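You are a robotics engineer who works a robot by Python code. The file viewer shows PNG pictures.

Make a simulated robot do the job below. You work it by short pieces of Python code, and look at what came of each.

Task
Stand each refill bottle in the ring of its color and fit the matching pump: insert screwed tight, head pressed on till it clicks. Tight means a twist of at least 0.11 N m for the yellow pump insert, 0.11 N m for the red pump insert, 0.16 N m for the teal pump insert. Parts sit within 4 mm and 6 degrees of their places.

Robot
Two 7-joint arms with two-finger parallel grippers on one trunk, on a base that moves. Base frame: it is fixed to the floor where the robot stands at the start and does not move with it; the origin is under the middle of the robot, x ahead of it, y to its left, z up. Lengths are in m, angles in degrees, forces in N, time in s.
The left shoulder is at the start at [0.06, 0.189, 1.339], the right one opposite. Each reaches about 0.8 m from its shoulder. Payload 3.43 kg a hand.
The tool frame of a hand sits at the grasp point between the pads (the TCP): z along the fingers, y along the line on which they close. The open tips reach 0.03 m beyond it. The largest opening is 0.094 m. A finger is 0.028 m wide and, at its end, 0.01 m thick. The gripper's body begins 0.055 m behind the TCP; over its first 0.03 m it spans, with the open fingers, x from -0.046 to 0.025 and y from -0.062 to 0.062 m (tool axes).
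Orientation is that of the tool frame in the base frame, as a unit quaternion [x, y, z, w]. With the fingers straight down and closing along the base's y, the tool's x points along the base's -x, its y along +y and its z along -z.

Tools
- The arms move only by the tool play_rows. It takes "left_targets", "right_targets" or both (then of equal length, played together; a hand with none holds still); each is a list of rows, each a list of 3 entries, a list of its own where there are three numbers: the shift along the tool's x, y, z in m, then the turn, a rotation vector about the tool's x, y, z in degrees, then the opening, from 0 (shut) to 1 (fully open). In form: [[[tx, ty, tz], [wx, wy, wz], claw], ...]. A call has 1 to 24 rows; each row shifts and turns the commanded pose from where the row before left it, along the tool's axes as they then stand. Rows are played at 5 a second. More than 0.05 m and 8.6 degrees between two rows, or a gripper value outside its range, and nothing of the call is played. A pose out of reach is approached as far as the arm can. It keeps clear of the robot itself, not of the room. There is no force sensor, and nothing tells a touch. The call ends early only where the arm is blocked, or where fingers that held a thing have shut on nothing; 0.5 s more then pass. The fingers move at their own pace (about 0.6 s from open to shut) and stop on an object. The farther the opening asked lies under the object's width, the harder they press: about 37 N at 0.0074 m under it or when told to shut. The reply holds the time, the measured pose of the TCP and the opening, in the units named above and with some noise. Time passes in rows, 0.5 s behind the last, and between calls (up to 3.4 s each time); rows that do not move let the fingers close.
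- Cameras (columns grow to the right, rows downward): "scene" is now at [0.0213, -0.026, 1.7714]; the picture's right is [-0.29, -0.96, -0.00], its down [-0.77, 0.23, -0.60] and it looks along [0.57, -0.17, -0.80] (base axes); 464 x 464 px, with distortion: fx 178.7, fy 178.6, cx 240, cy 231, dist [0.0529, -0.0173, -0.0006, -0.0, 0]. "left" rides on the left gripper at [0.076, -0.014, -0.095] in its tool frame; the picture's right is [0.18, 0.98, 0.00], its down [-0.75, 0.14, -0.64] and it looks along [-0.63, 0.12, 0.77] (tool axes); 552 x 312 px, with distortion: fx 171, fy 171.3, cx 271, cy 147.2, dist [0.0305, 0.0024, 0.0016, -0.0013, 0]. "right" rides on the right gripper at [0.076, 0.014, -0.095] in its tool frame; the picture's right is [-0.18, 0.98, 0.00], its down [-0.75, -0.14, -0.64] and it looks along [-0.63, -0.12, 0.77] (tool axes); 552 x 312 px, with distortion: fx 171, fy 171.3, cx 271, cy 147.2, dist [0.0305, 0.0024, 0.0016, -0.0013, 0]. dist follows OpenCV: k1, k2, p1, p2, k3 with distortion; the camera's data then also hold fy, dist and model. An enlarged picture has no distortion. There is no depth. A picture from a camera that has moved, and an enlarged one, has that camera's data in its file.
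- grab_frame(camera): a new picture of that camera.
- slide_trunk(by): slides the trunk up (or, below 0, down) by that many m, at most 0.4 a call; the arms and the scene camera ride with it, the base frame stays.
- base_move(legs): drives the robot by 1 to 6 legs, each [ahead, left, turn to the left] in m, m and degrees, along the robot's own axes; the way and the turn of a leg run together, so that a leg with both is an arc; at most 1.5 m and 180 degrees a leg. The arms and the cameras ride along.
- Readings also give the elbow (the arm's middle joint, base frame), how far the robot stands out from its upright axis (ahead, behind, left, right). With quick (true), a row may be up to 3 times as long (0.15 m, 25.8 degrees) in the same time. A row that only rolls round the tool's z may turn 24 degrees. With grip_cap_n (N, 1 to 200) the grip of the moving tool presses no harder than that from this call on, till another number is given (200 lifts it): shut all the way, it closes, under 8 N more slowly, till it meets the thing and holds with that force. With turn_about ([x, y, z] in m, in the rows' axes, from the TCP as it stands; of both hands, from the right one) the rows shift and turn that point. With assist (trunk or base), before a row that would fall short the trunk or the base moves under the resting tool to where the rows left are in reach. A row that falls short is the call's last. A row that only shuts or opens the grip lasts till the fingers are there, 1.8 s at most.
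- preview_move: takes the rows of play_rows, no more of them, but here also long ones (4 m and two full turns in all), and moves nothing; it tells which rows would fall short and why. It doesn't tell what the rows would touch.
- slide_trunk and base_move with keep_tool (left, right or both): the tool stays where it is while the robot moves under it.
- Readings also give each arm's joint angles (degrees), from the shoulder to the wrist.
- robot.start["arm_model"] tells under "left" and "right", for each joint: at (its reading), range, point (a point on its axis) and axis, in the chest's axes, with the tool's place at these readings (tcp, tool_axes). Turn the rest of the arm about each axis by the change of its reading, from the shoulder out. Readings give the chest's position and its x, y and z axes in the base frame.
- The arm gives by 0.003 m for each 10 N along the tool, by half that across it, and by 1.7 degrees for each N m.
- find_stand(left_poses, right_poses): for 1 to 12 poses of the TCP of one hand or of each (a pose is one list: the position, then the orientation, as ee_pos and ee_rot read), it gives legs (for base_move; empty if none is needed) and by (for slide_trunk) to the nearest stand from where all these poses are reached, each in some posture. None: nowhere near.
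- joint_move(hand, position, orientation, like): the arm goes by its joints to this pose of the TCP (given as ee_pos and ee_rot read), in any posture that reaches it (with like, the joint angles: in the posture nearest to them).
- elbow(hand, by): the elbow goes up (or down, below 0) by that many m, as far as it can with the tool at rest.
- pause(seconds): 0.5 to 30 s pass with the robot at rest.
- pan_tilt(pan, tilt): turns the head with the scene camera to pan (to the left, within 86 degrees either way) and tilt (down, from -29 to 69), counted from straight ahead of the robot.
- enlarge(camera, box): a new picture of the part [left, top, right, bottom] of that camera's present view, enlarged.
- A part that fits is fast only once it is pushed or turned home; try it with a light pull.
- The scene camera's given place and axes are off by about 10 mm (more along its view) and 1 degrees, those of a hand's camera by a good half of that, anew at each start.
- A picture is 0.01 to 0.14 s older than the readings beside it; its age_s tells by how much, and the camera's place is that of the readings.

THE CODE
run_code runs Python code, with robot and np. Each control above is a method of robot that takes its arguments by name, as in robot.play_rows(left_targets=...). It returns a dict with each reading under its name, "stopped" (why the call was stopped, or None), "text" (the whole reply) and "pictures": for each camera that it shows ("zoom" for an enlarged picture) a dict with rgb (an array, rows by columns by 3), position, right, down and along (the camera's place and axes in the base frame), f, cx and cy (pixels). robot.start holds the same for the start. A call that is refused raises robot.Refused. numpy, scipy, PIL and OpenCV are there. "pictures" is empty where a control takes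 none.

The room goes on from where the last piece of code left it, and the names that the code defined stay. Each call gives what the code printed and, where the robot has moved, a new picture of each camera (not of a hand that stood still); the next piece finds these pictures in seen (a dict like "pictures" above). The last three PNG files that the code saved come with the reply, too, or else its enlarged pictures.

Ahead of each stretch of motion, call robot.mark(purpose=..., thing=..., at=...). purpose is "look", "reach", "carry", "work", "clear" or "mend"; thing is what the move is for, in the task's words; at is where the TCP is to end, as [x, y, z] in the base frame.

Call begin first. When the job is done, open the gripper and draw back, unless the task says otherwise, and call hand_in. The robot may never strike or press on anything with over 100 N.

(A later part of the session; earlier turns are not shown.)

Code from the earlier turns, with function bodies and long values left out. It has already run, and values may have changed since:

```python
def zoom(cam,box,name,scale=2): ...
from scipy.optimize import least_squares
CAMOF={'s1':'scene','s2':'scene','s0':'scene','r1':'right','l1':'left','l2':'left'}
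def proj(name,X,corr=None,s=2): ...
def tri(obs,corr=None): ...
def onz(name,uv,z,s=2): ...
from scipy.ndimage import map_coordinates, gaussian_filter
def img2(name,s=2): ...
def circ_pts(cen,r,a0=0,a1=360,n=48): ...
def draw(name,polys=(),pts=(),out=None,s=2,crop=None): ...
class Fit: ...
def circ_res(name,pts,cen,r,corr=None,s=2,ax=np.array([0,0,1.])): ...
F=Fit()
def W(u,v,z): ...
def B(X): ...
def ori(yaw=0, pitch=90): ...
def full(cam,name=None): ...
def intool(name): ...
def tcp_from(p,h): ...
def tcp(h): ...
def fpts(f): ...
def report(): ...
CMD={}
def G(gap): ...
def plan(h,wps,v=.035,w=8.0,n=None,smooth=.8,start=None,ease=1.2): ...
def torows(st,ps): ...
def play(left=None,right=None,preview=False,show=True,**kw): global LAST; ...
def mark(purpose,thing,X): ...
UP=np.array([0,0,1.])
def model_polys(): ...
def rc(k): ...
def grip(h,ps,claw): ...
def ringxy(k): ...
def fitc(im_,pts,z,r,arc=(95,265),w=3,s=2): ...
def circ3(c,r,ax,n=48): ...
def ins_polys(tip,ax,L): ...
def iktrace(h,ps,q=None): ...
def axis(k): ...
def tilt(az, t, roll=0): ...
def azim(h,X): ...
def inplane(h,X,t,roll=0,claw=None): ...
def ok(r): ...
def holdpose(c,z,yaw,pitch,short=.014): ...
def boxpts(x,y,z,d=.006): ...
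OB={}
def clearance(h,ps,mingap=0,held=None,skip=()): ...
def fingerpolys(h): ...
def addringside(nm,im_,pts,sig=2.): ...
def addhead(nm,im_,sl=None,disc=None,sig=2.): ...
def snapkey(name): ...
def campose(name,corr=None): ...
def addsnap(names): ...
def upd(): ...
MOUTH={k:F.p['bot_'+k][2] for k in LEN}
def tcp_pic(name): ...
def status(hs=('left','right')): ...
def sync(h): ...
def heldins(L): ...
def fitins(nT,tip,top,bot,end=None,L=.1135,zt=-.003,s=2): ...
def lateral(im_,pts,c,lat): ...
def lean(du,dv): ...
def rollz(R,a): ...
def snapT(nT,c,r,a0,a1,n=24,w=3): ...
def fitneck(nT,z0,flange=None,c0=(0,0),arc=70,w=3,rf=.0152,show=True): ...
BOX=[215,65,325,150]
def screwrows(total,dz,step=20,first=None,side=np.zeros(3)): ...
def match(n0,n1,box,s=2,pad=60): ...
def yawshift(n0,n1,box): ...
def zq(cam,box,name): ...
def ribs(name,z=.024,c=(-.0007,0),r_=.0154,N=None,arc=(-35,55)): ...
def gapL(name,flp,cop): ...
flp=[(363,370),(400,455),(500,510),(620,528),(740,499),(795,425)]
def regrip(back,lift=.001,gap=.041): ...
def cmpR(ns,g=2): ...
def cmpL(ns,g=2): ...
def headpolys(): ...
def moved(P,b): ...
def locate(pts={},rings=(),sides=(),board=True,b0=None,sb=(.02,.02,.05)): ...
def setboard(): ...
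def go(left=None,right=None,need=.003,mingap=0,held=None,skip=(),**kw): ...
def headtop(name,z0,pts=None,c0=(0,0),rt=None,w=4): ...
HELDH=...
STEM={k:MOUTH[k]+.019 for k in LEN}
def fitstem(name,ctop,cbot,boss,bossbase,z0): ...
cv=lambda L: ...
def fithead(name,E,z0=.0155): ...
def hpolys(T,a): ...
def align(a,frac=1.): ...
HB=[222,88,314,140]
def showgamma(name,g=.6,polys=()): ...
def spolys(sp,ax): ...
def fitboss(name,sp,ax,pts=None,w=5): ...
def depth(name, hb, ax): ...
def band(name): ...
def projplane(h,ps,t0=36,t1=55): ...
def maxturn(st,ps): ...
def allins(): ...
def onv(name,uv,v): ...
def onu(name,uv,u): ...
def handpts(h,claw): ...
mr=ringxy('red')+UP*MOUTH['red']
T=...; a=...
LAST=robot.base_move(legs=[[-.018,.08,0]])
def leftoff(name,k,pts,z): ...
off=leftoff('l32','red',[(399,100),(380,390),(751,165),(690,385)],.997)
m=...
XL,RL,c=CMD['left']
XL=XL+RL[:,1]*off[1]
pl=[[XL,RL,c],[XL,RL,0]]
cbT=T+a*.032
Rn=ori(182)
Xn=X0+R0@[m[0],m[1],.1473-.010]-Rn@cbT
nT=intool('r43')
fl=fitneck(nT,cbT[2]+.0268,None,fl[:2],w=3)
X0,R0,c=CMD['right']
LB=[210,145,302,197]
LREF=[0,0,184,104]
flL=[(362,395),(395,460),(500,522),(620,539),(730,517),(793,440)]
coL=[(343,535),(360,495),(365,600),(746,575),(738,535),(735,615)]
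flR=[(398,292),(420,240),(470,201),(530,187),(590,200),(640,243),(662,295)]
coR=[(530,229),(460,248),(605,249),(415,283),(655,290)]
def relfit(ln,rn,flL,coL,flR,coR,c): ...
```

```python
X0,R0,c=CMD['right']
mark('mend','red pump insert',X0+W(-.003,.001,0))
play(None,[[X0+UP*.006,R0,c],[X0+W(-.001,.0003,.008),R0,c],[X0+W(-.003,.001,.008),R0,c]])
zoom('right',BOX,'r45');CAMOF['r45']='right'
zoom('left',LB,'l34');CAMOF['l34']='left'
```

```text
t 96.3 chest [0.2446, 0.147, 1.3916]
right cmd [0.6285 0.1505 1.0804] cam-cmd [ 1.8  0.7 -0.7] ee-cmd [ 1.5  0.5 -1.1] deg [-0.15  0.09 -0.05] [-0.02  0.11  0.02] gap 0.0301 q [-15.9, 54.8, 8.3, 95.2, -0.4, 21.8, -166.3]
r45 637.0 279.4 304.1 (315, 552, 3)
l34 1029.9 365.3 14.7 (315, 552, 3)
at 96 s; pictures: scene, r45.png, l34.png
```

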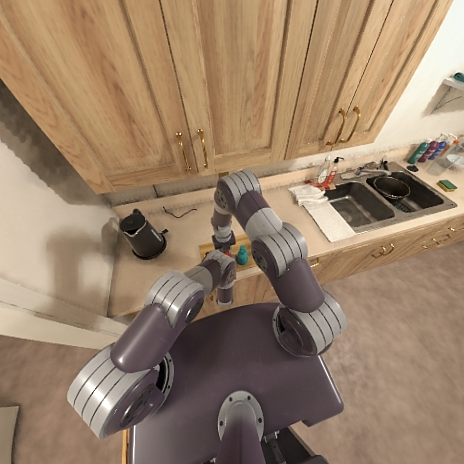

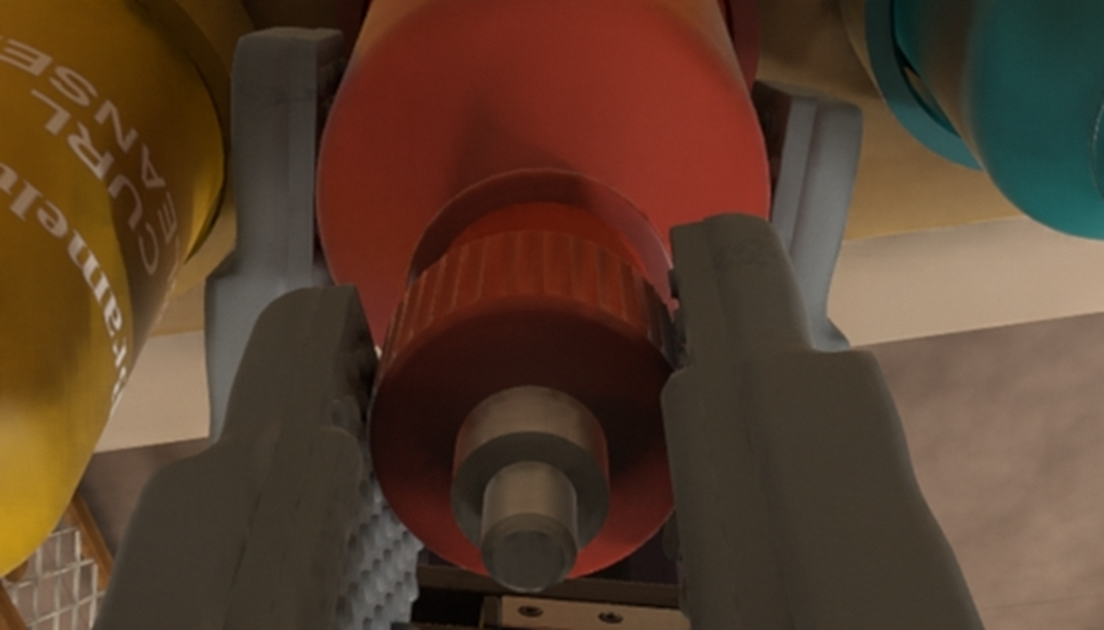

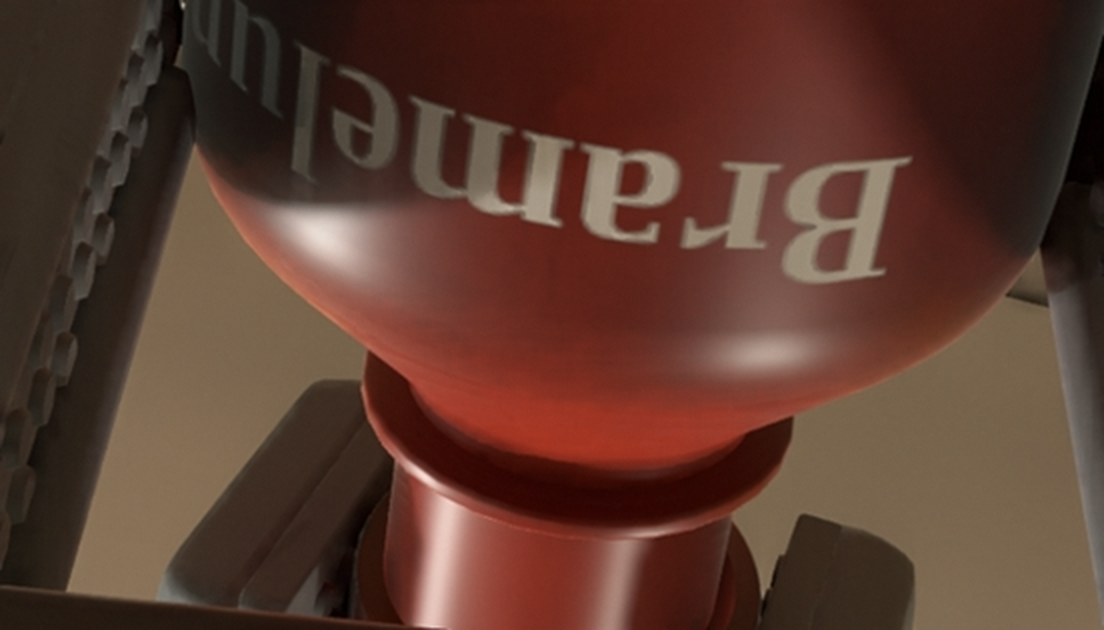

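```python
dL,_=match('l33','l34',(745,480,905,620)); dL2,_=match('l33','l34',(150,440,330,590)); dR,_=match('r44','r45',(440,170,640,215)); print(dL,dL2,dR)
dL=(dL+dL2)/2
d=relfit('l34','r45',flL,[tuple(np.array(p)+dL) for p in coL],[(408,277),(430,222),(480,183),(540,169),(600,182),(650,225),(671,270)],[(530,229),(460,248),(605,249),(415,283),(655,290)],mr-UP*.0165)
e=B(d)-[-.0017,.0004,0]; print('offset',e*1000)
assert np.hypot(*e[:2])<.002
X0,R0,c=CMD['right']; X1=X0-W(e[0],e[1],0)
play(None,[[X1,R0,c]]+plan('right',[(X1-UP*.0095,None,None)],v=.004,start=[X1,R0,c]))
zoom('right',BOX,'r46');CAMOF['r46']='right'
zoom('left',LB,'l35');CAMOF['l35']='left'
```

```text
[19.2105 10.    ] [14.2746 18.0289] [  9.4627 -18.322 ]
collar bottom - flange (u,v,z) mm [-0.6399  0.9635 14.1295] [ 3.7  1.7 -0.  -0.9  1.   3.3 -1.1 -2.6 -3.3 -1.5 -0.5 -3.  -0.1  0.7 -0.   0.9  1.  -0.9 -0.2  1.2 -1.2 -1.1 -1.  -0.   1.4 -0.3  2.2  0.7 -0.2 -0.6]
offset [ 1.0601  0.5635 14.1295]
t 97.6 chest [0.2443, 0.147, 1.3919]
right cmd [0.6274 0.15   1.0709] cam-cmd [1.8 1.1 0.6] ee-cmd [1.4 1.2 1.6] deg [-0.2   0.08  0.01] [-0.11 -0.02 -0.09] gap 0.0301 q [-16.0, 55.8, 8.7, 94.7, -0.9, 20.8, -165.8]
r46 637.0 279.4 304.1 (315, 552, 3)
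l35 1029.9 365.3 14.7 (315, 552, 3)
at 98 s; pictures: scene, right, r46.png, l35.png
```

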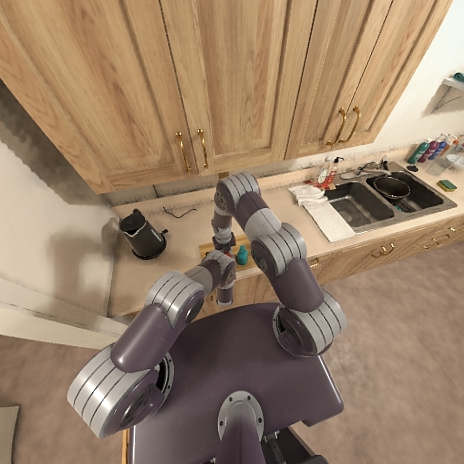

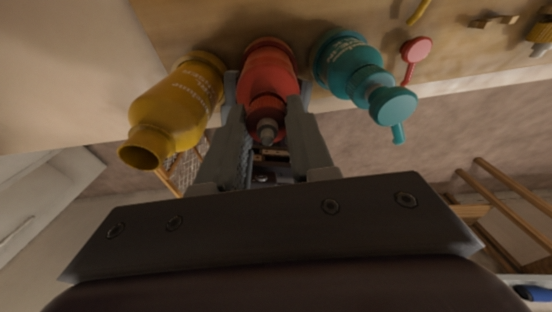

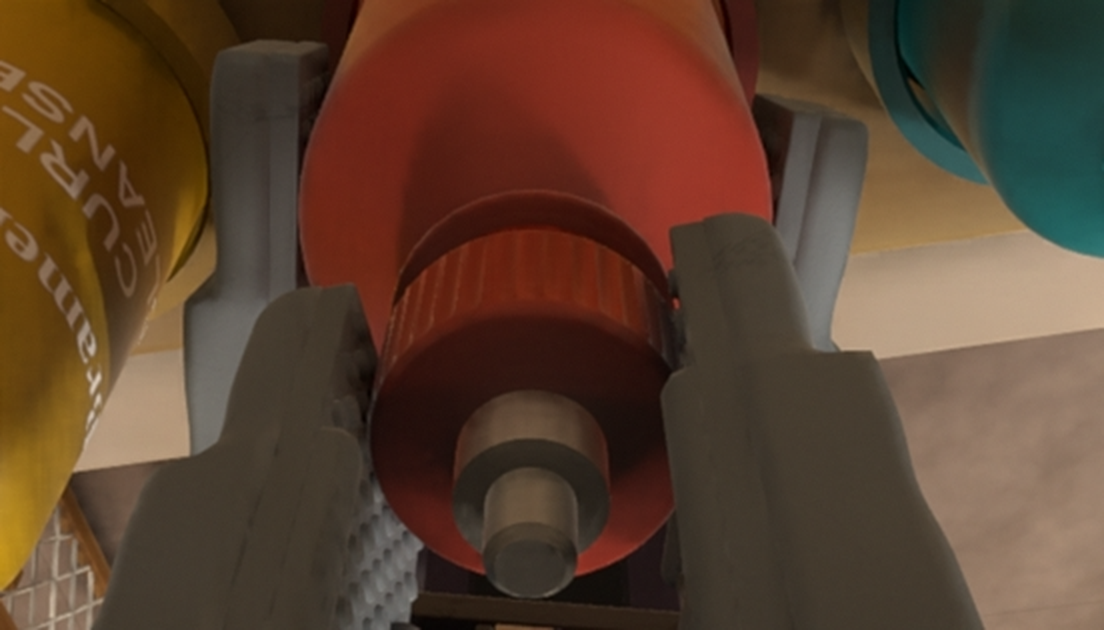

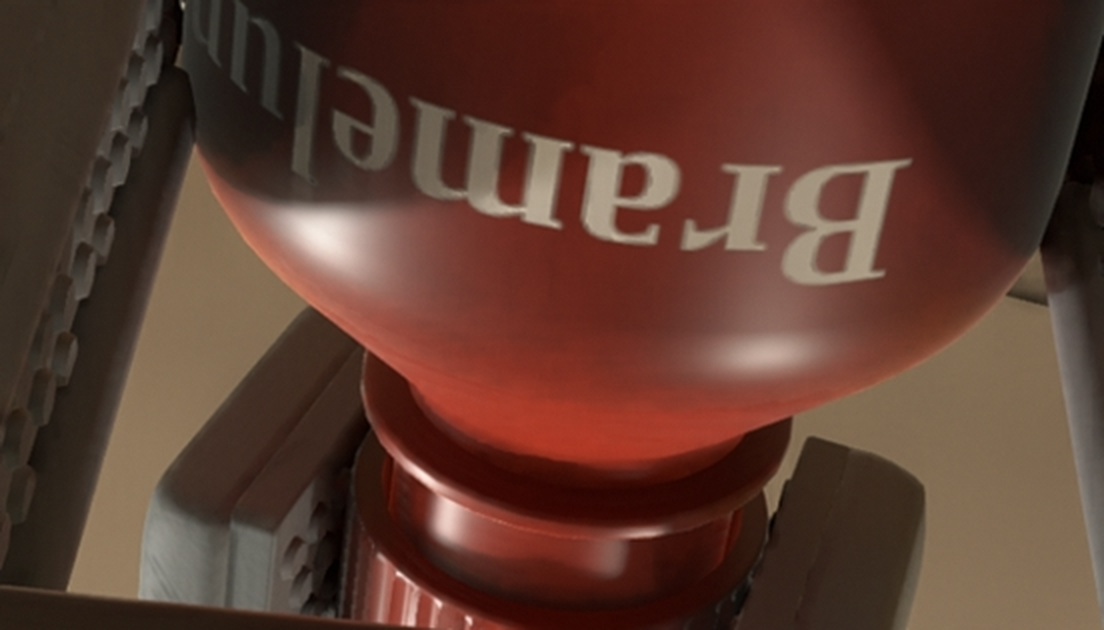

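```python
def screwrows(total,dz,step=22,piv=(0,0)):
    X,R,c=CMD['right']; n=int(np.ceil(abs(total)/step)); p=np.array([*piv,0]); ps=[]
    for i in range(1,n+1):
        Ri=rollz(R,total*i/n); ps.append([X+R[:,2]*dz*i/n+R@p-Ri@p,Ri,c])
    return ps
zq('left',LREF,'lref10'); SOAP=(230,150,520,500)
mark('work','red pump insert',CMD['right'][0]-UP*.004)
go(None,screwrows(332,.0026,piv=(-.0009,0)),mingap=.03,skip=('neck_red',),grip_cap_n=15)
zq('right',BOX,'r47'); zq('left',LREF,'lref11'); zq('left',LB,'l36')
print('left hand yaw',yawshift('lref10','lref11',SOAP),'label',match('l35','l36',(400,80,780,260)))
cmpR(['r46','r47']);cmpL(['l35','l36'])
```

```text
every row is in reach
t 101.2 chest [0.245, 0.1489, 1.3914]
right cmd [0.6273 0.1504 1.0683] cam-cmd [-0.  -0.4  1.4] ee-cmd [ 0.3 -0.2  1.3] deg [-0.03 -0.25  0.1 ] [-0.1  -0.31  0.11] gap 0.0301 q [-15.8, 52.7, 15.5, 90.6, -0.6, 20.8, 165.6]
left hand yaw (0.087, -0.222, 0.98) label (array([ 4.1079, -6.4463]), np.float32(0.9892266))
at 101 s; pictures: scene, right, cmp.png, cmp2.png
```

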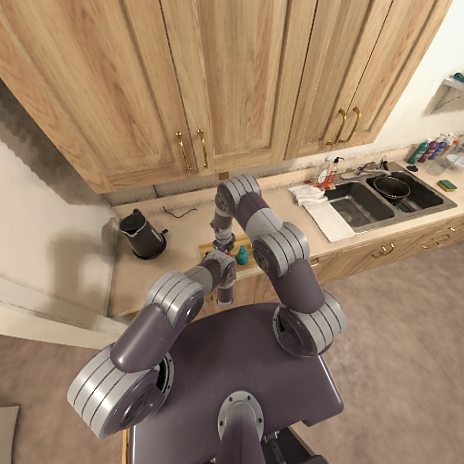

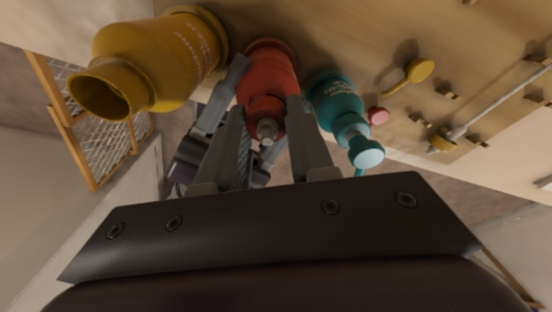

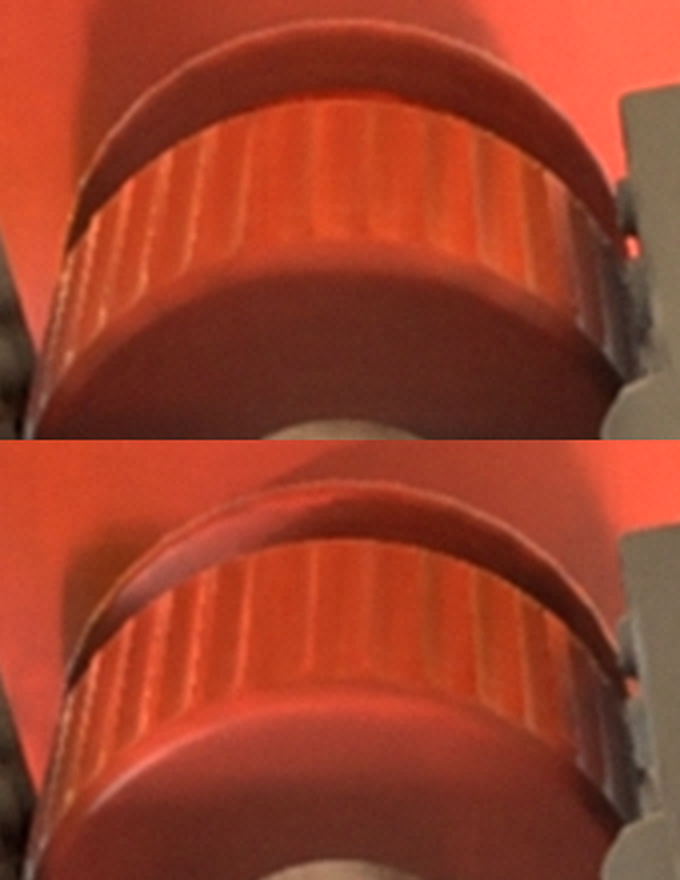

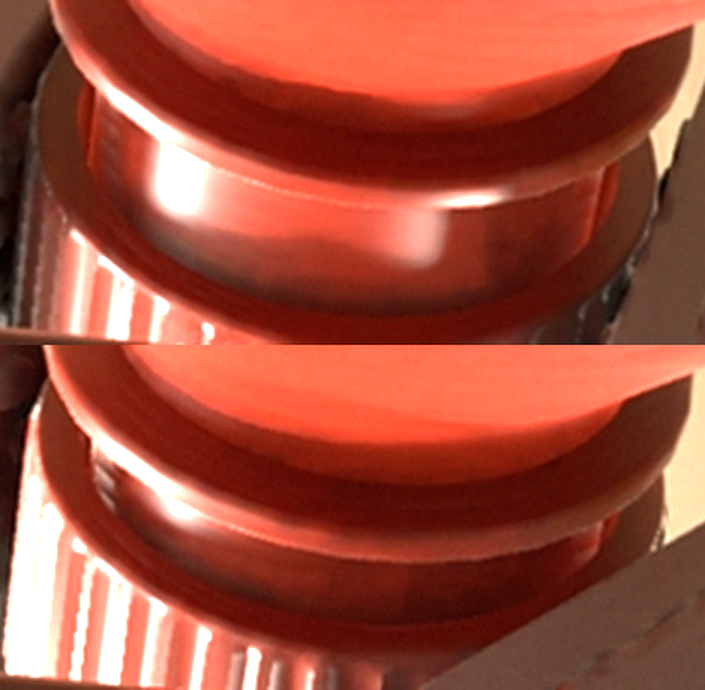

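```python
pr=regrip(280); assert clearance('right',pr[:-1],.041,skip=('neck_red',))>.004
go(None,pr,grip_cap_n=15)
zq('right',BOX,'r48'); zq('left',LREF,'lref12'); zq('left',LB,'l37')
play(None,screwrows(215,.0017))
zq('right',BOX,'r49'); zq('left',LREF,'lref13'); zq('left',LB,'l38')
print('left hand yaw',yawshift('lref10','lref12',SOAP),yawshift('lref10','lref13',SOAP),'label',match('l35','l37',(400,80,780,260)),match('l35','l38',(400,80,780,260)))
cmpR(['r48','r49']);cmpL(['l37','l38'])
```

```text
right clear mm {'body_red': (14.7, 1)}
every row is in reach
t 105.4 chest [0.2455, 0.1489, 1.3914]
right cmd [0.6273 0.1504 1.0693] cam-cmd [ 1.2  0.4 -0.6] ee-cmd [ 2.   1.2 -0.5] deg [0.19 0.03 0.21] [0.28 0.17 0.09] gap 0.0301 q [-15.7, 51.2, 19.0, 87.8, 0.4, 21.9, -115.4]
t 108.1 chest [0.2459, 0.1479, 1.3917]
right cmd [0.6273 0.1504 1.0676] cam-cmd [ 0.7  1.  -0.7] ee-cmd [ 1.7  1.4 -0.2] deg [ 0.17 -0.23  0.29] [ 0.14 -0.22  0.27] gap 0.0297 q [-15.7, 50.2, 21.6, 86.4, 0.1, 21.6, 99.7]
left hand yaw (0.016, -0.278, 0.99) (-0.409, -0.132, 0.96) label (array([ 3.7953, -6.2241]), np.float32(0.9803332)) (array([ 4.194 , -6.2466]), np.float32(0.97946876))
at 108 s; pictures: scene, right, cmp.png, cmp2.png
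```

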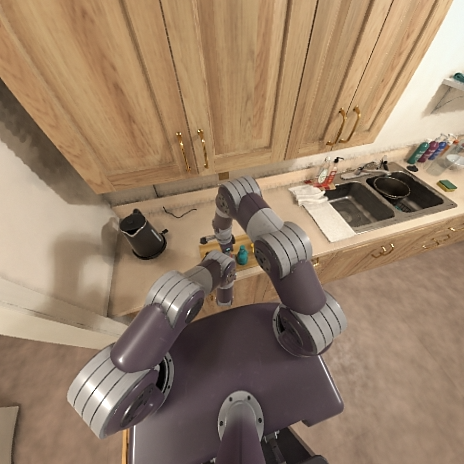

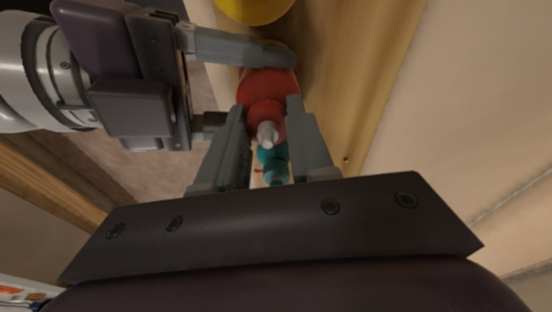

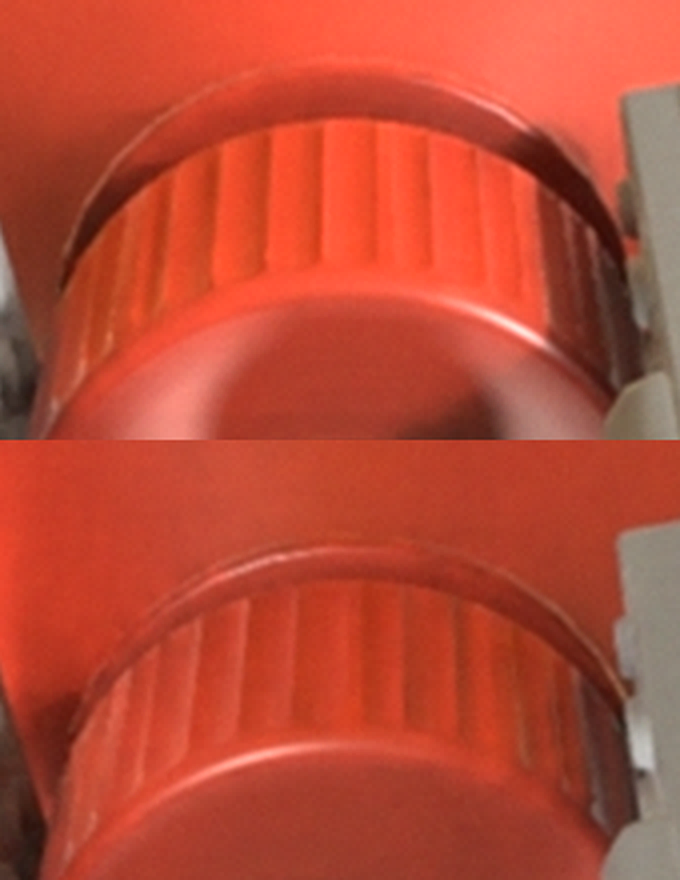

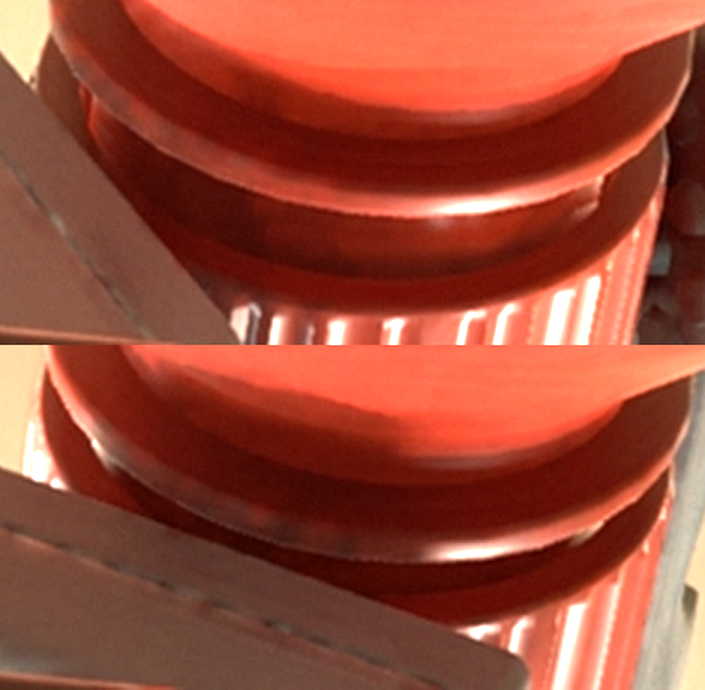

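```python
play(None,screwrows(22.5,0,12),grip_cap_n=17)
zq('right',BOX,'r50'); zq('left',LREF,'lref14'); zq('left',LB,'l39')
print('left hand yaw',yawshift('lref10','lref14',SOAP),'label',match('l35','l39',(400,80,780,260)))
cmpR(['r49','r50']);cmpL(['l38','l39'],1.3)
```

```text
t 109.1 chest [0.2459, 0.1482, 1.3917]
right cmd [0.6273 0.1504 1.0676] cam-cmd [ 2.1  1.9 -0.2] ee-cmd [ 2.1  0.7 -0.4] deg [-0.03 -0.32  0.47] [ 0.1 -0.4  0.4] gap 0.0298 q [-16.0, 50.1, 21.8, 86.1, -0.2, 21.6, 122.6]
left hand yaw (-0.964, -0.208, 0.88) label (array([ 25.3163, -10.8435]), np.float32(0.9499608))
at 109 s; pictures: scene, right, cmp.png, cmp2.png
```

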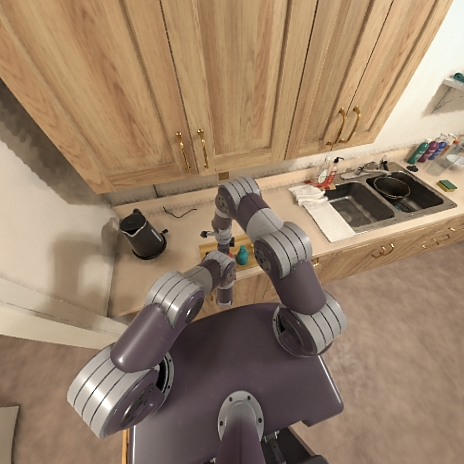

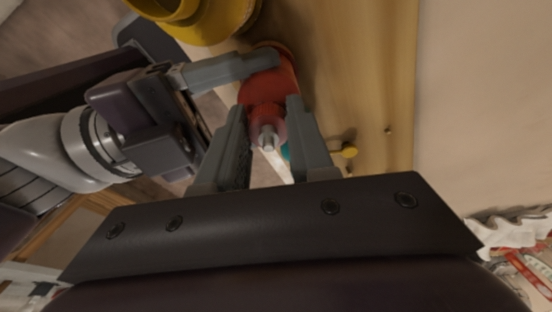

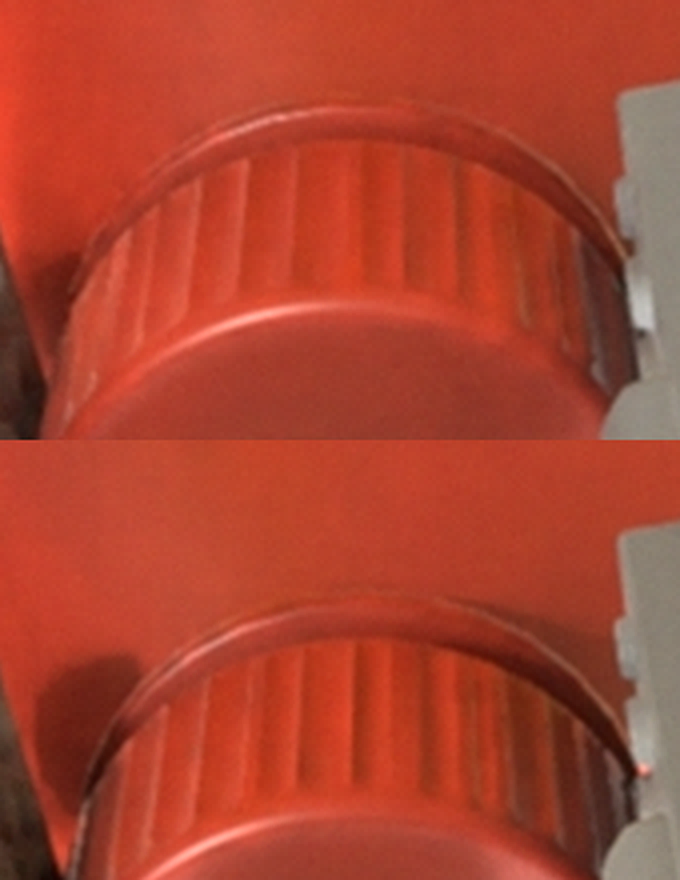

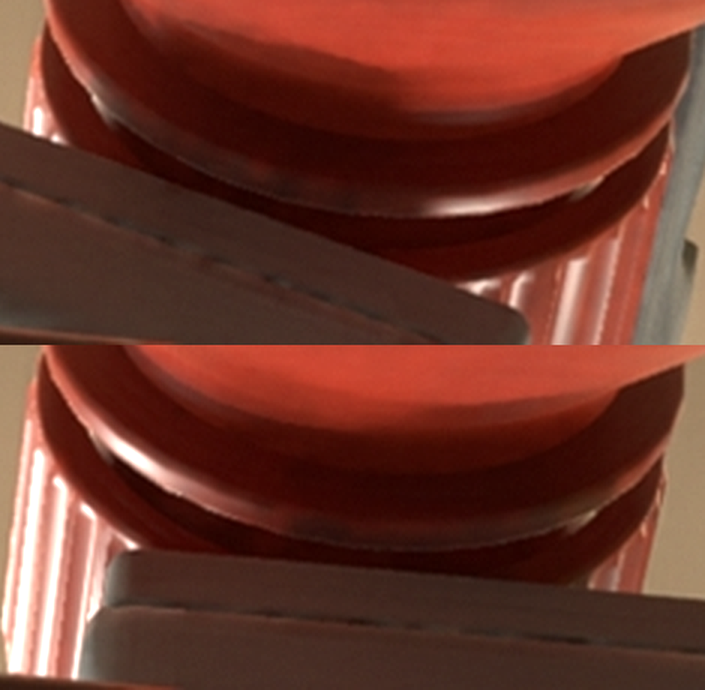

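```python
OB['stem_red']=(ringxy('red')[:2],.008,MOUTH['red']+.021)
X0,R0,c=CMD['right']; CMD['right'][0]=X0=X0+W(.0015,.001,-.0005)
gh=np.array([*F.p['red_head'][:2],.962])
p0=[[X0,R0,G(.046)]]
pr=plan('right',[(X0+UP*.055,ori(-116),None),(W(.627,.02,1.118),ori(-152),None),(gh+UP*.105+W(0,-.004,0),ori(-168),None),(gh+UP*.02,ori(-172),G(.042))],v=.03,smooth=.5,ease=2,start=p0[0])
assert clearance('right',p0+pr)>.005 and ok(play(None,p0+pr,preview=True))
mark('clear','red pump insert',X0+UP*.05); play(None,p0,show=False)
mark('reach','red pump head',gh); go(None,pr,need=.005)
zoom('right',[200,55,340,150],'r51');CAMOF['r51']='right'
zq('left',LREF,'lref15');print('left hand yaw',yawshift('lref10','lref15',SOAP))
zoom('left',[130,40,410,200],'l40');CAMOF['l40']='left'
```

```text
right clear mm {'neck_teal': (16.7, 15), 'body_red': (13.5, 1), 'neck_red': (6.8, 3), 'head_red': (10.9, 15), 'top_teal': (13.9, 9), 'noz_teal': (2.8, 15), 'stem_red': (14.3, 3)}
Traceback (most recent call last):
  File "code85", line 7, in <module>
    assert clearance('right',p0+pr)>.005 and ok(play(None,p0+pr,preview=True))
           ^^^^^^^^^^^^^^^^^^^^^^^^^^^^^^^^^^^^^^^^^^^^^^^^^^^^^^^^^^^^^^^^^^^
AssertionError
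at 109 s; pictures: none, as the robot has not moved
```

```python
full('right'); nT=intool('right'); print('plate corners',onz(nT,(110,206),-.055,1),onz(nT,(415,171),-.055,1))
print('teal nozzle tip',B(tri({'l29':(262,552),'l31':(113,513)})))
OB.pop('noz_teal')
def addnoz(k,az,top):
    for i,r_ in enumerate((.018,.026,.034,.04)): OB['noz%d_%s'%(i,k)]=((ringxy(k)+W(np.cos(np.radians(az)),np.sin(np.radians(az)),0)*r_)[:2],.0045,top)
addnoz('teal',208,1.06)
clearance('right',p0+pr)
```

```text
plate corners [ 0.0219 -0.0499 -0.055 ] [ 0.0203  0.0479 -0.055 ]
teal nozzle tip [0.5937 0.048  1.05  ]
right clear mm {'neck_teal': (16.7, 15), 'body_red': (13.5, 1), 'neck_red': (6.8, 3), 'head_red': (10.9, 15), 'top_teal': (13.9, 9), 'stem_red': (14.3, 3), 'noz0_teal': (17.4, 15), 'noz1_teal': (14.7, 15), 'noz2_teal': (12.2, 15), 'noz3_teal': (9.9, 15)}
at 109 s; pictures: none, as the robot has not moved
```

```python
assert ok(play(None,p0+pr,preview=True))
mark('clear','red pump insert',X0+UP*.05); play(None,p0,show=False)
mark('reach','red pump head',gh); go(None,pr,need=.005)
zoom('right',[200,55,340,150],'r51');CAMOF['r51']='right'
zq('left',LREF,'lref15');print('left hand yaw',yawshift('lref10','lref15',SOAP))
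zoom('left',[130,40,410,200],'l40');CAMOF['l40']='left'
```

```text
every row is in reach
right clear mm {'neck_teal': (16.7, 14), 'body_red': (16.4, 1), 'neck_red': (6.8, 2), 'head_red': (10.9, 14), 'top_teal': (13.9, 8), 'stem_red': (14.3, 2), 'noz0_teal': (17.4, 14), 'noz1_teal': (14.7, 14), 'noz2_teal': (12.2, 14), 'noz3_teal': (9.9, 14)}
every row is in reach
t 112.9 chest [0.2449, 0.1466, 1.3923]
right cmd [ 0.6273 -0.0176  0.982 ] cam-cmd [-0.1 -1.3 -2.2] ee-cmd [-0.6 -0.4 -2.8] deg [ 0.03  0.08 -0.08] [ 0.05  0.25 -0.06] gap 0.0426 q [7.9, 62.7, 24.7, 77.2, -0.2, 15.3, 163.7]
r51 570.5 278.8 305.1 (315, 552, 3)
left hand yaw (-1.211, -0.982, 0.14)
l40 339.2 276.9 210.4 (315, 552, 3)
at 113 s; pictures: scene, right, r51.png, l40.png
```

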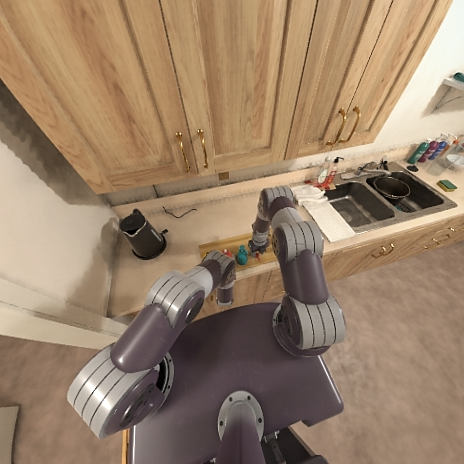

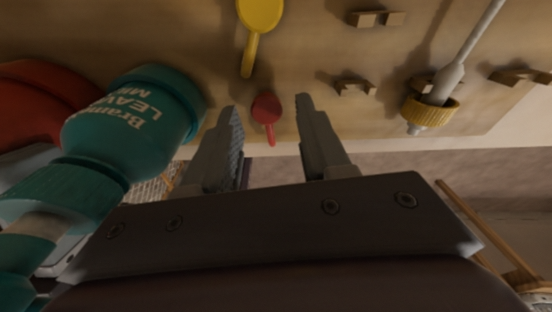

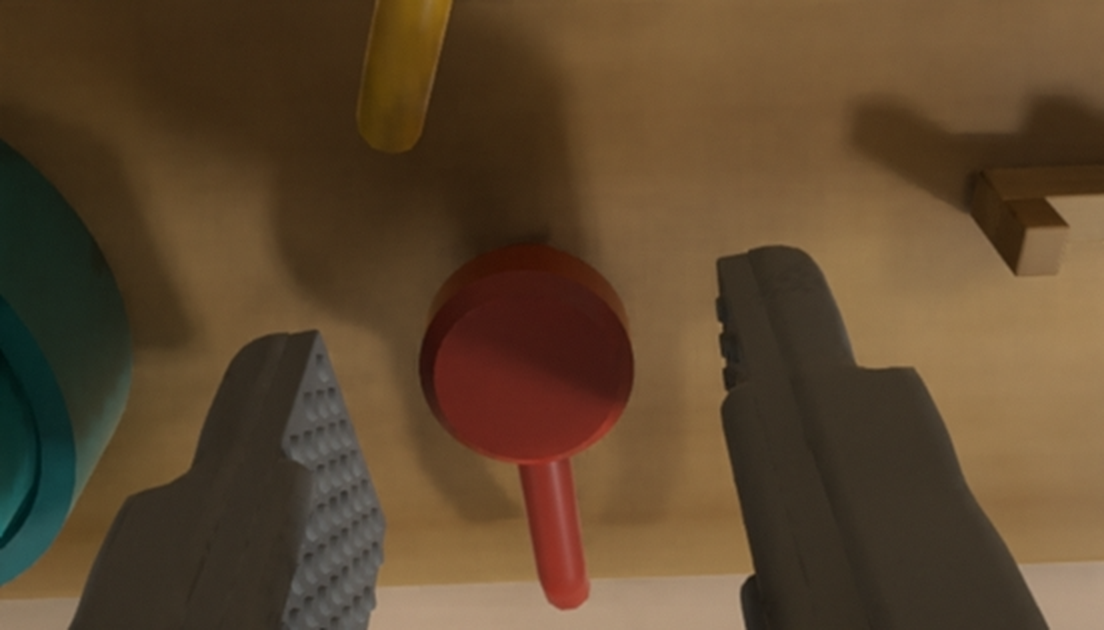

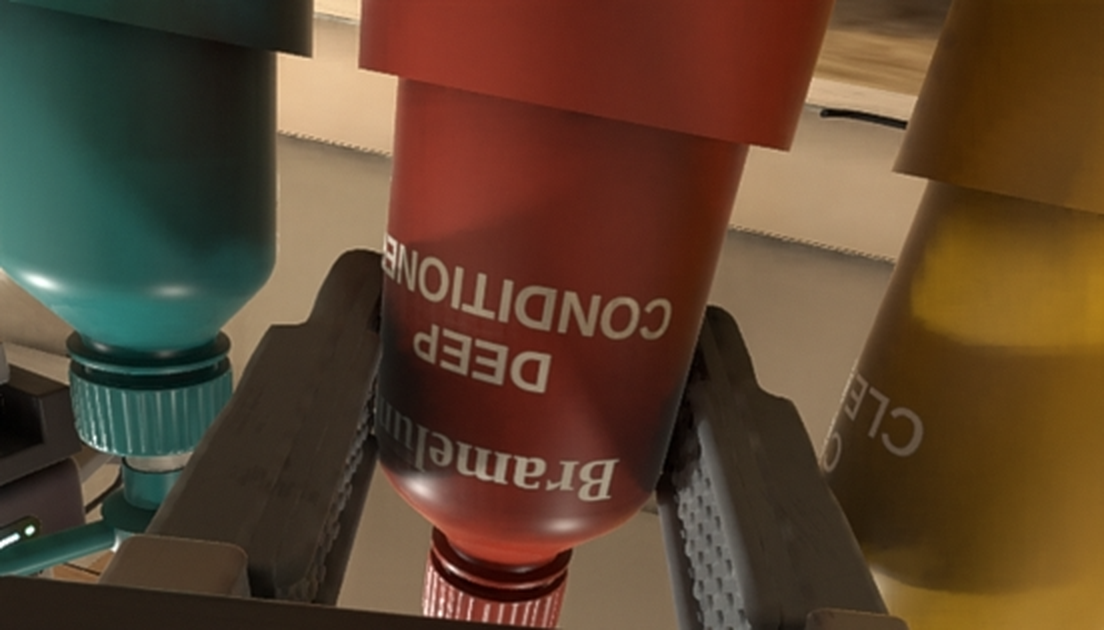

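```python
x=headtop('r51',.0335,[(434,372),(619,372),(527,293),(527,459)])
sync('right'); X0,R0,c=CMD['right']
Xg=X0+R0@[x[0],x[1]+.0002,.018]
go(None,grip('right',plan('right',[(Xg,None,G(.036))],v=.01,n=4),0),mingap=.036,skip=('head_red',),grip_cap_n=35)
assert .023<LAST['right_finger_gap']<.026
OB.pop('head_red'); X0,R0,c=CMD['right']
Xs=ringxy('red')+UP*(STEM['red']+.0373)+W(.001,0,0)
pr=plan('right',[(X0+UP*.135,ori(-168),None),(W(.628,.03,1.13),ori(-162),None),(Xs+UP*.026+W(0,-.02,0),ori(-150),None),(Xs+UP*.02,None,None)],v=.03,smooth=.6,ease=2)
mark('carry','red pump head',Xs-UP*.009)
go(None,pr,mingap=.024,held=HELDH,need=.002)
zq('right',HB,'r52'); intool('r52'); showgamma('r52')
zoom('right',BOX,'r53');CAMOF['r53']='right'
```

```text
head top in tool mm [-0.44 -1.39 11.05] z 33.5 res 0.44
right clear mm {'ring_teal': (19.2, 4), 'body_teal': (18.7, 4), 'neck_teal': (12.2, 4), 'stem_teal': (19.7, 4), 'top_teal': (14.2, 4), 'noz0_teal': (17.1, 4), 'noz1_teal': (14.5, 4), 'noz2_teal': (11.8, 4), 'noz3_teal': (9.6, 4), 'counter': (14.8, 4), 'board': (6.8, 4)}
every row is in reach
t 114.5 chest [0.2448, 0.1466, 1.3923]
right cmd [ 0.6264 -0.0173  0.9615] cam-cmd [-1.4 -1.   2.6] ee-cmd [ 0.2 -0.7  2.2] deg [ 0.07 -0.33  0.07] [-0.01 -0.28  0.01] gap 0.0244 q [7.8, 65.4, 24.9, 75.3, 0.2, 14.2, 163.5]
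right clear mm {'neck_teal': (12.3, 1), 'stem_teal': (19.6, 2), 'top_teal': (13.9, 3), 'stem_red': (17.8, 13), 'noz0_teal': (17.1, 1), 'noz1_teal': (14.5, 1), 'noz2_teal': (11.8, 1), 'noz3_teal': (9.7, 1), 'counter': (10.4, 1), 'board': (2.4, 1)}
every row is in reach
t 117.6 chest [0.2432, 0.1469, 1.3913]
right cmd [0.6302 0.1506 1.1288] cam-cmd [-1.6 -0.6  3.1] ee-cmd [-2.4 -0.7  3.2] deg [-0.17 -0.08  0.14] [-0.21 -0.1   0.22] gap 0.0244 q [-15.8, 39.8, 21.9, 89.8, -0.5, 28.4, 165.5]
r53 637.0 279.4 304.1 (315, 552, 3)
at 118 s; pictures: scene, right, r52.png, r53.png
```

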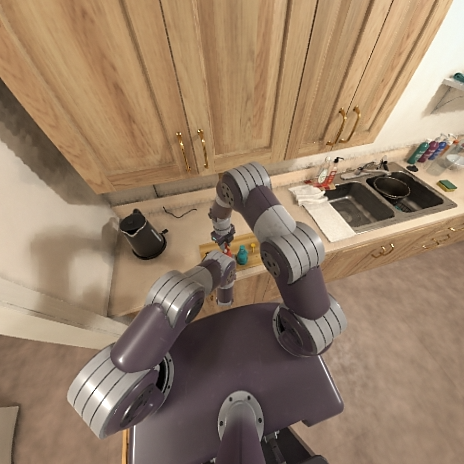

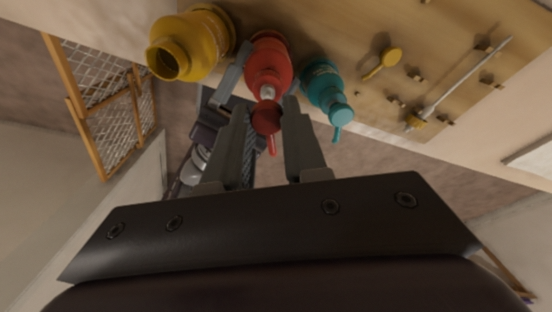

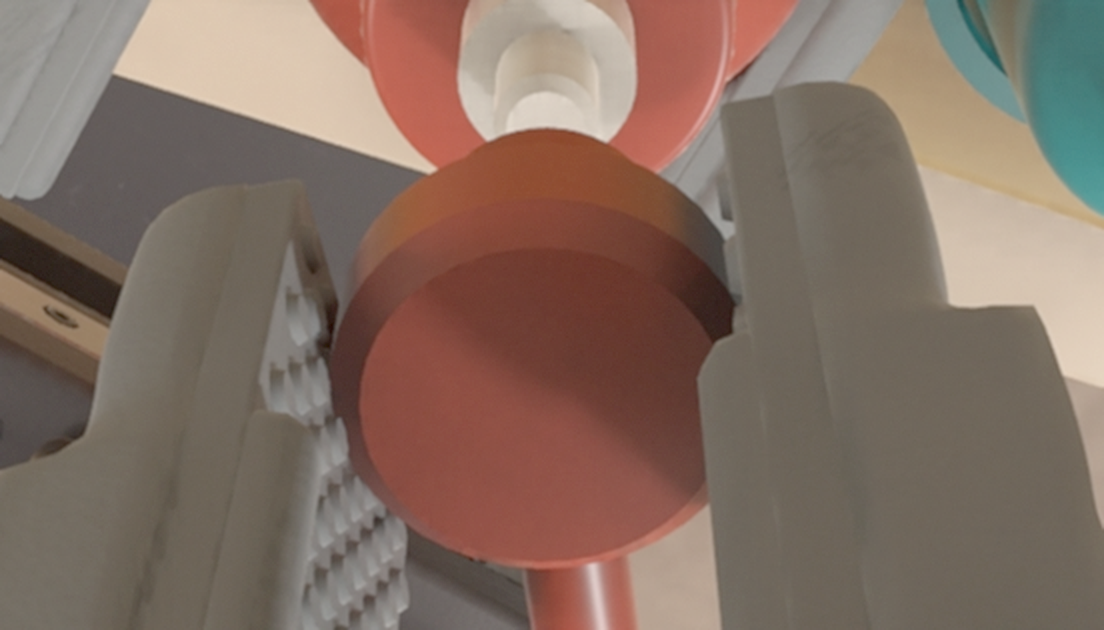

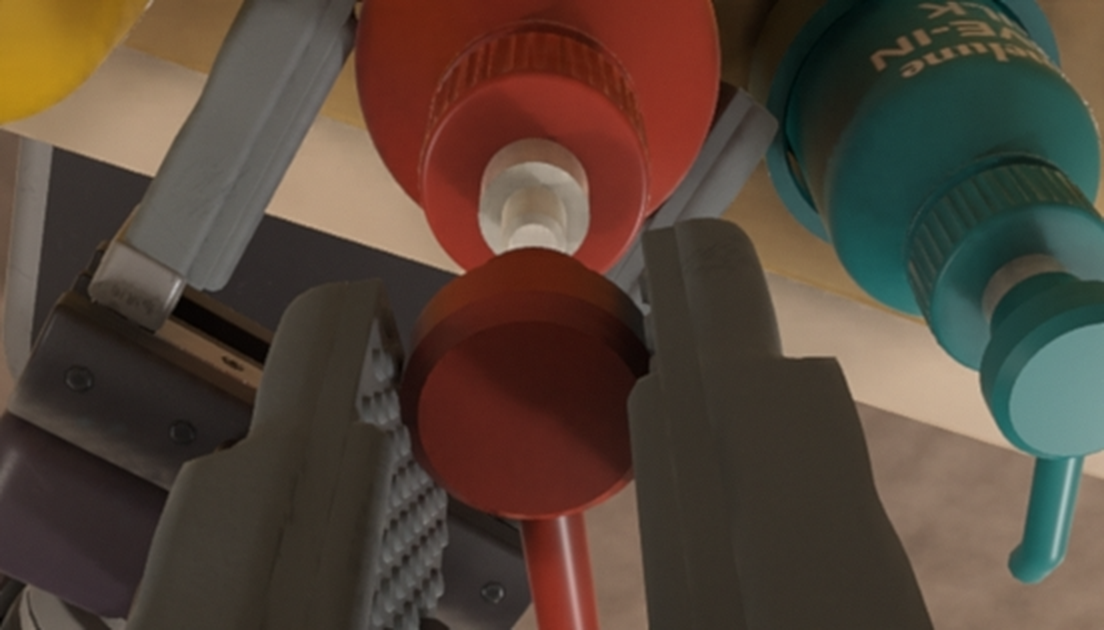

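```python
HE=dict(top=[(360,400),(385,320),(450,267),(540,248),(630,268),(695,320),(690,500),(620,550),(545,565),(420,515)],rt=[(345,305),(420,230),(535,197),(650,228),(720,290)],rb=[(365,235),(410,185),(460,158),(650,167),(700,205)],sl=[(475,150),(510,133),(548,128),(590,136),(622,153)])
HT,ha,hb=fithead('r52',HE,.0172)
st=fitboss('r53',[.001,-.0005,.0603],UP,w=10)
sync('right'); X0,R0,c=CMD['right']
Xn=X0+R0@(st-UP*.003-hb); print(B(Xn-X0)*1000); ax=UP
play(None,plan('right',[(Xn,None,None)],v=.008,n=4))
zq('right',HB,'r54'); sp=fitboss('r54',hb+ax*.003,ax,w=22); print((sp-hb)*1000)
showgamma('r54',polys=spolys(hb+ax*.003,ax)+hpolys(HT,ha))
```

```text
head top [ 1.391  -0.1643 15.9467] tilt [0.6304 1.0273] sleeve end [ 1.6308  0.2266 37.7467] res 2.45
stem in tool [ 1.08 -1.59 60.3 ] res 1.85 23
[ -1.3603   1.2265 -19.5597]
t 118.5 chest [0.2433, 0.1469, 1.3913]
right cmd [0.6269 0.1512 1.1124] cam-cmd [1.8 2.2 0.3] ee-cmd [ 0.1  1.9 -0.8] deg [ 0.03 -0.04 -0.03] [ 0.03 -0.11  0.04] gap 0.0244 q [-16.2, 42.4, 22.8, 88.4, -0.6, 26.2, 166.0]
stem in tool [ 2.39 -0.44 40.75] res 2.15 24
[ 0.7624 -0.6665  3.    ]
at 119 s; pictures: scene, right, r54.png
```

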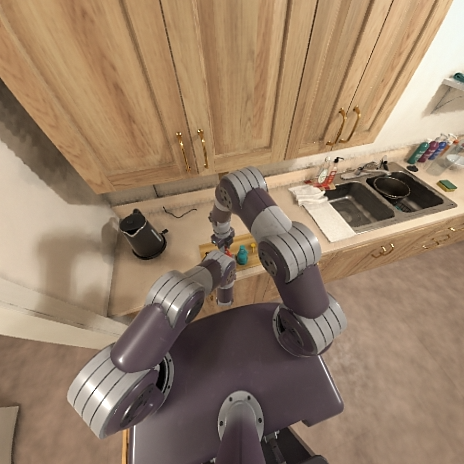

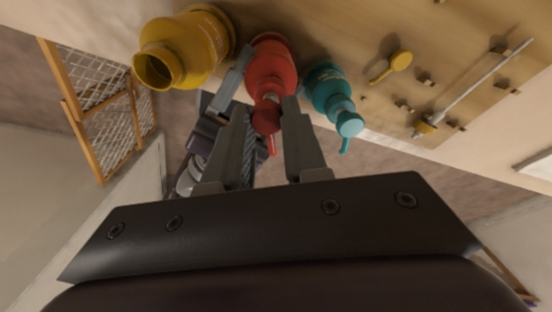

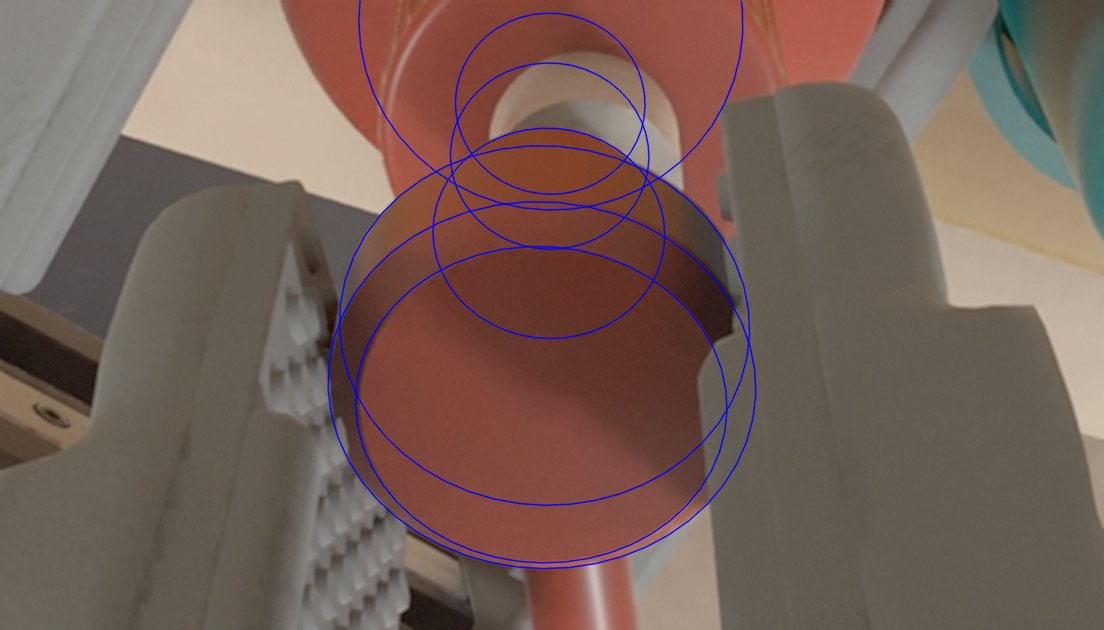

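```python
def findboss(name,sp,ax):
    nT=intool(name); I=gaussian_filter(img2(name).astype(float),(1.5,1.5,0)); wh=I.min(2)/(I.max(2)+1); best=(-9,)
    for dx in np.arange(-.005,.0051,.0002):
        for dy in np.arange(-.005,.0051,.0002):
            c=sp+ax*.018+[dx,dy,0]; A=proj(nT,np.concatenate([circ_pts(c,.0068,-60,80,20),circ_pts(c,.0074,-60,80,20)])); v=map_coordinates(wh,[A[:,1],A[:,0]],order=1,mode='nearest')
            best=max(best,(v[:20].mean()-v[20:].mean(),dx,dy))
    return fitboss(name,sp+[best[1],best[2],0],ax,w=4)
sp=findboss('r54',hb+ax*.003,ax); d=sp-(hb+ax*.003); print(d*1000)
X0,R0,c=CMD['right']
play(None,plan('right',[(X0+R0@d-UP*.001,None,None)],n=2))
zq('right',HB,'r55'); sp=findboss('r55',hb+ax*.002,ax); print((sp-hb)*1000,band('r55'))
showgamma('r55',polys=spolys(hb+ax*.002,ax))
```

```text
stem in tool [-1.69  2.18 40.75] res 0.28 24
[-3.3159  1.9486  0.    ]
t 119.3 chest [0.2434, 0.1468, 1.3912]
right cmd [0.625  0.1478 1.1114] cam-cmd [ 2.5  1.1 -1.7] ee-cmd [ 1.9  1.7 -1.2] deg [ 0.1  -0.25 -0.03] [ 0.24 -0.27 -0.07] gap 0.0244 q [-15.8, 42.0, 23.2, 89.0, -0.5, 25.3, 165.5]
stem in tool [-0.22 -0.21 39.75] res 0.39 24
[-1.8539 -0.4378  2.    ] [ 45.  128.   83.1]
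at 119 s; pictures: scene, r55.png
```

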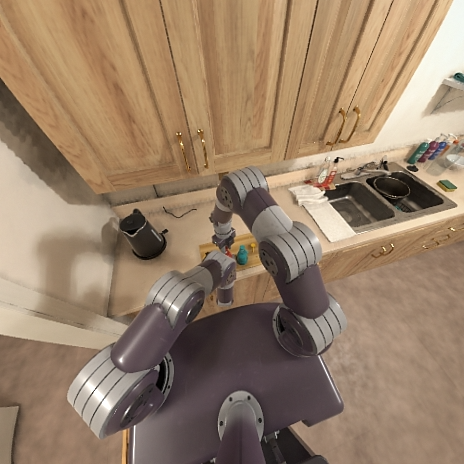

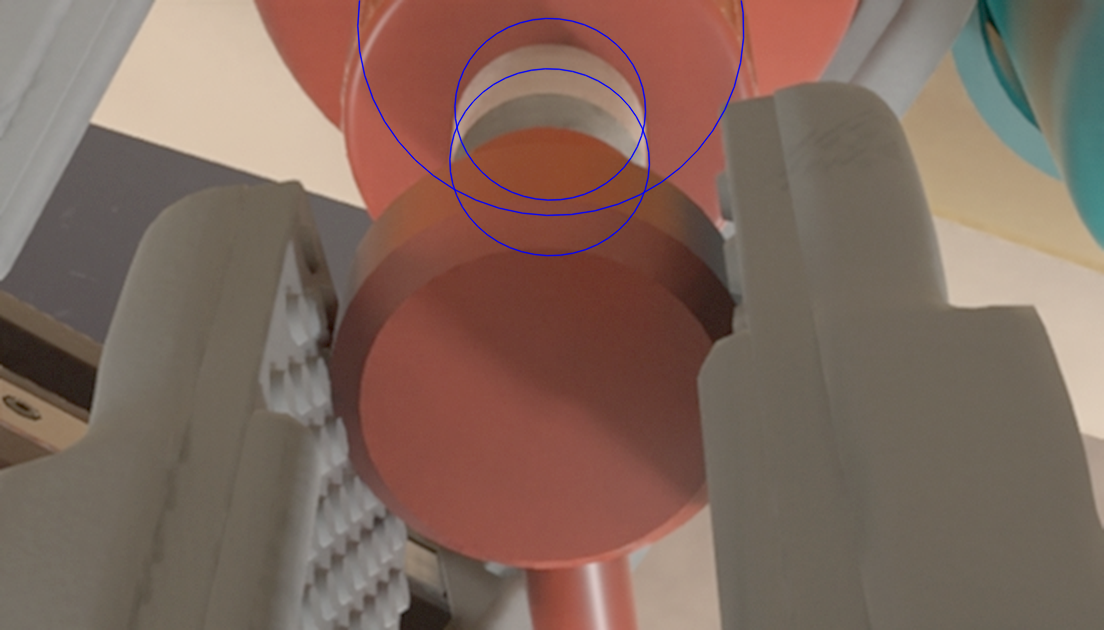

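```python
X0,R0,c=CMD['right']
mark('work','red pump head',X0-UP*.007)
play(None,plan('right',[(X0-UP*.008+R0@[-.0002,-.0003,0],None,None)],v=.004))
zq('right',HB,'r56'); b=band('r56'); print(b); showgamma('r56')
```

```text
t 120.4 chest [0.2447, 0.1487, 1.3921]
right cmd [0.6247 0.148  1.1034] cam-cmd [3.4 2.  3. ] ee-cmd [2.8 1.5 2.8] deg [ 0.09 -0.34 -0.07] [ 0.19 -0.42 -0.07] gap 0.0244 q [-15.8, 42.8, 23.2, 88.4, -0.6, 25.1, 165.5]
[ 68.1 127.9  59.8]
at 120 s; pictures: scene, right, r56.png
```

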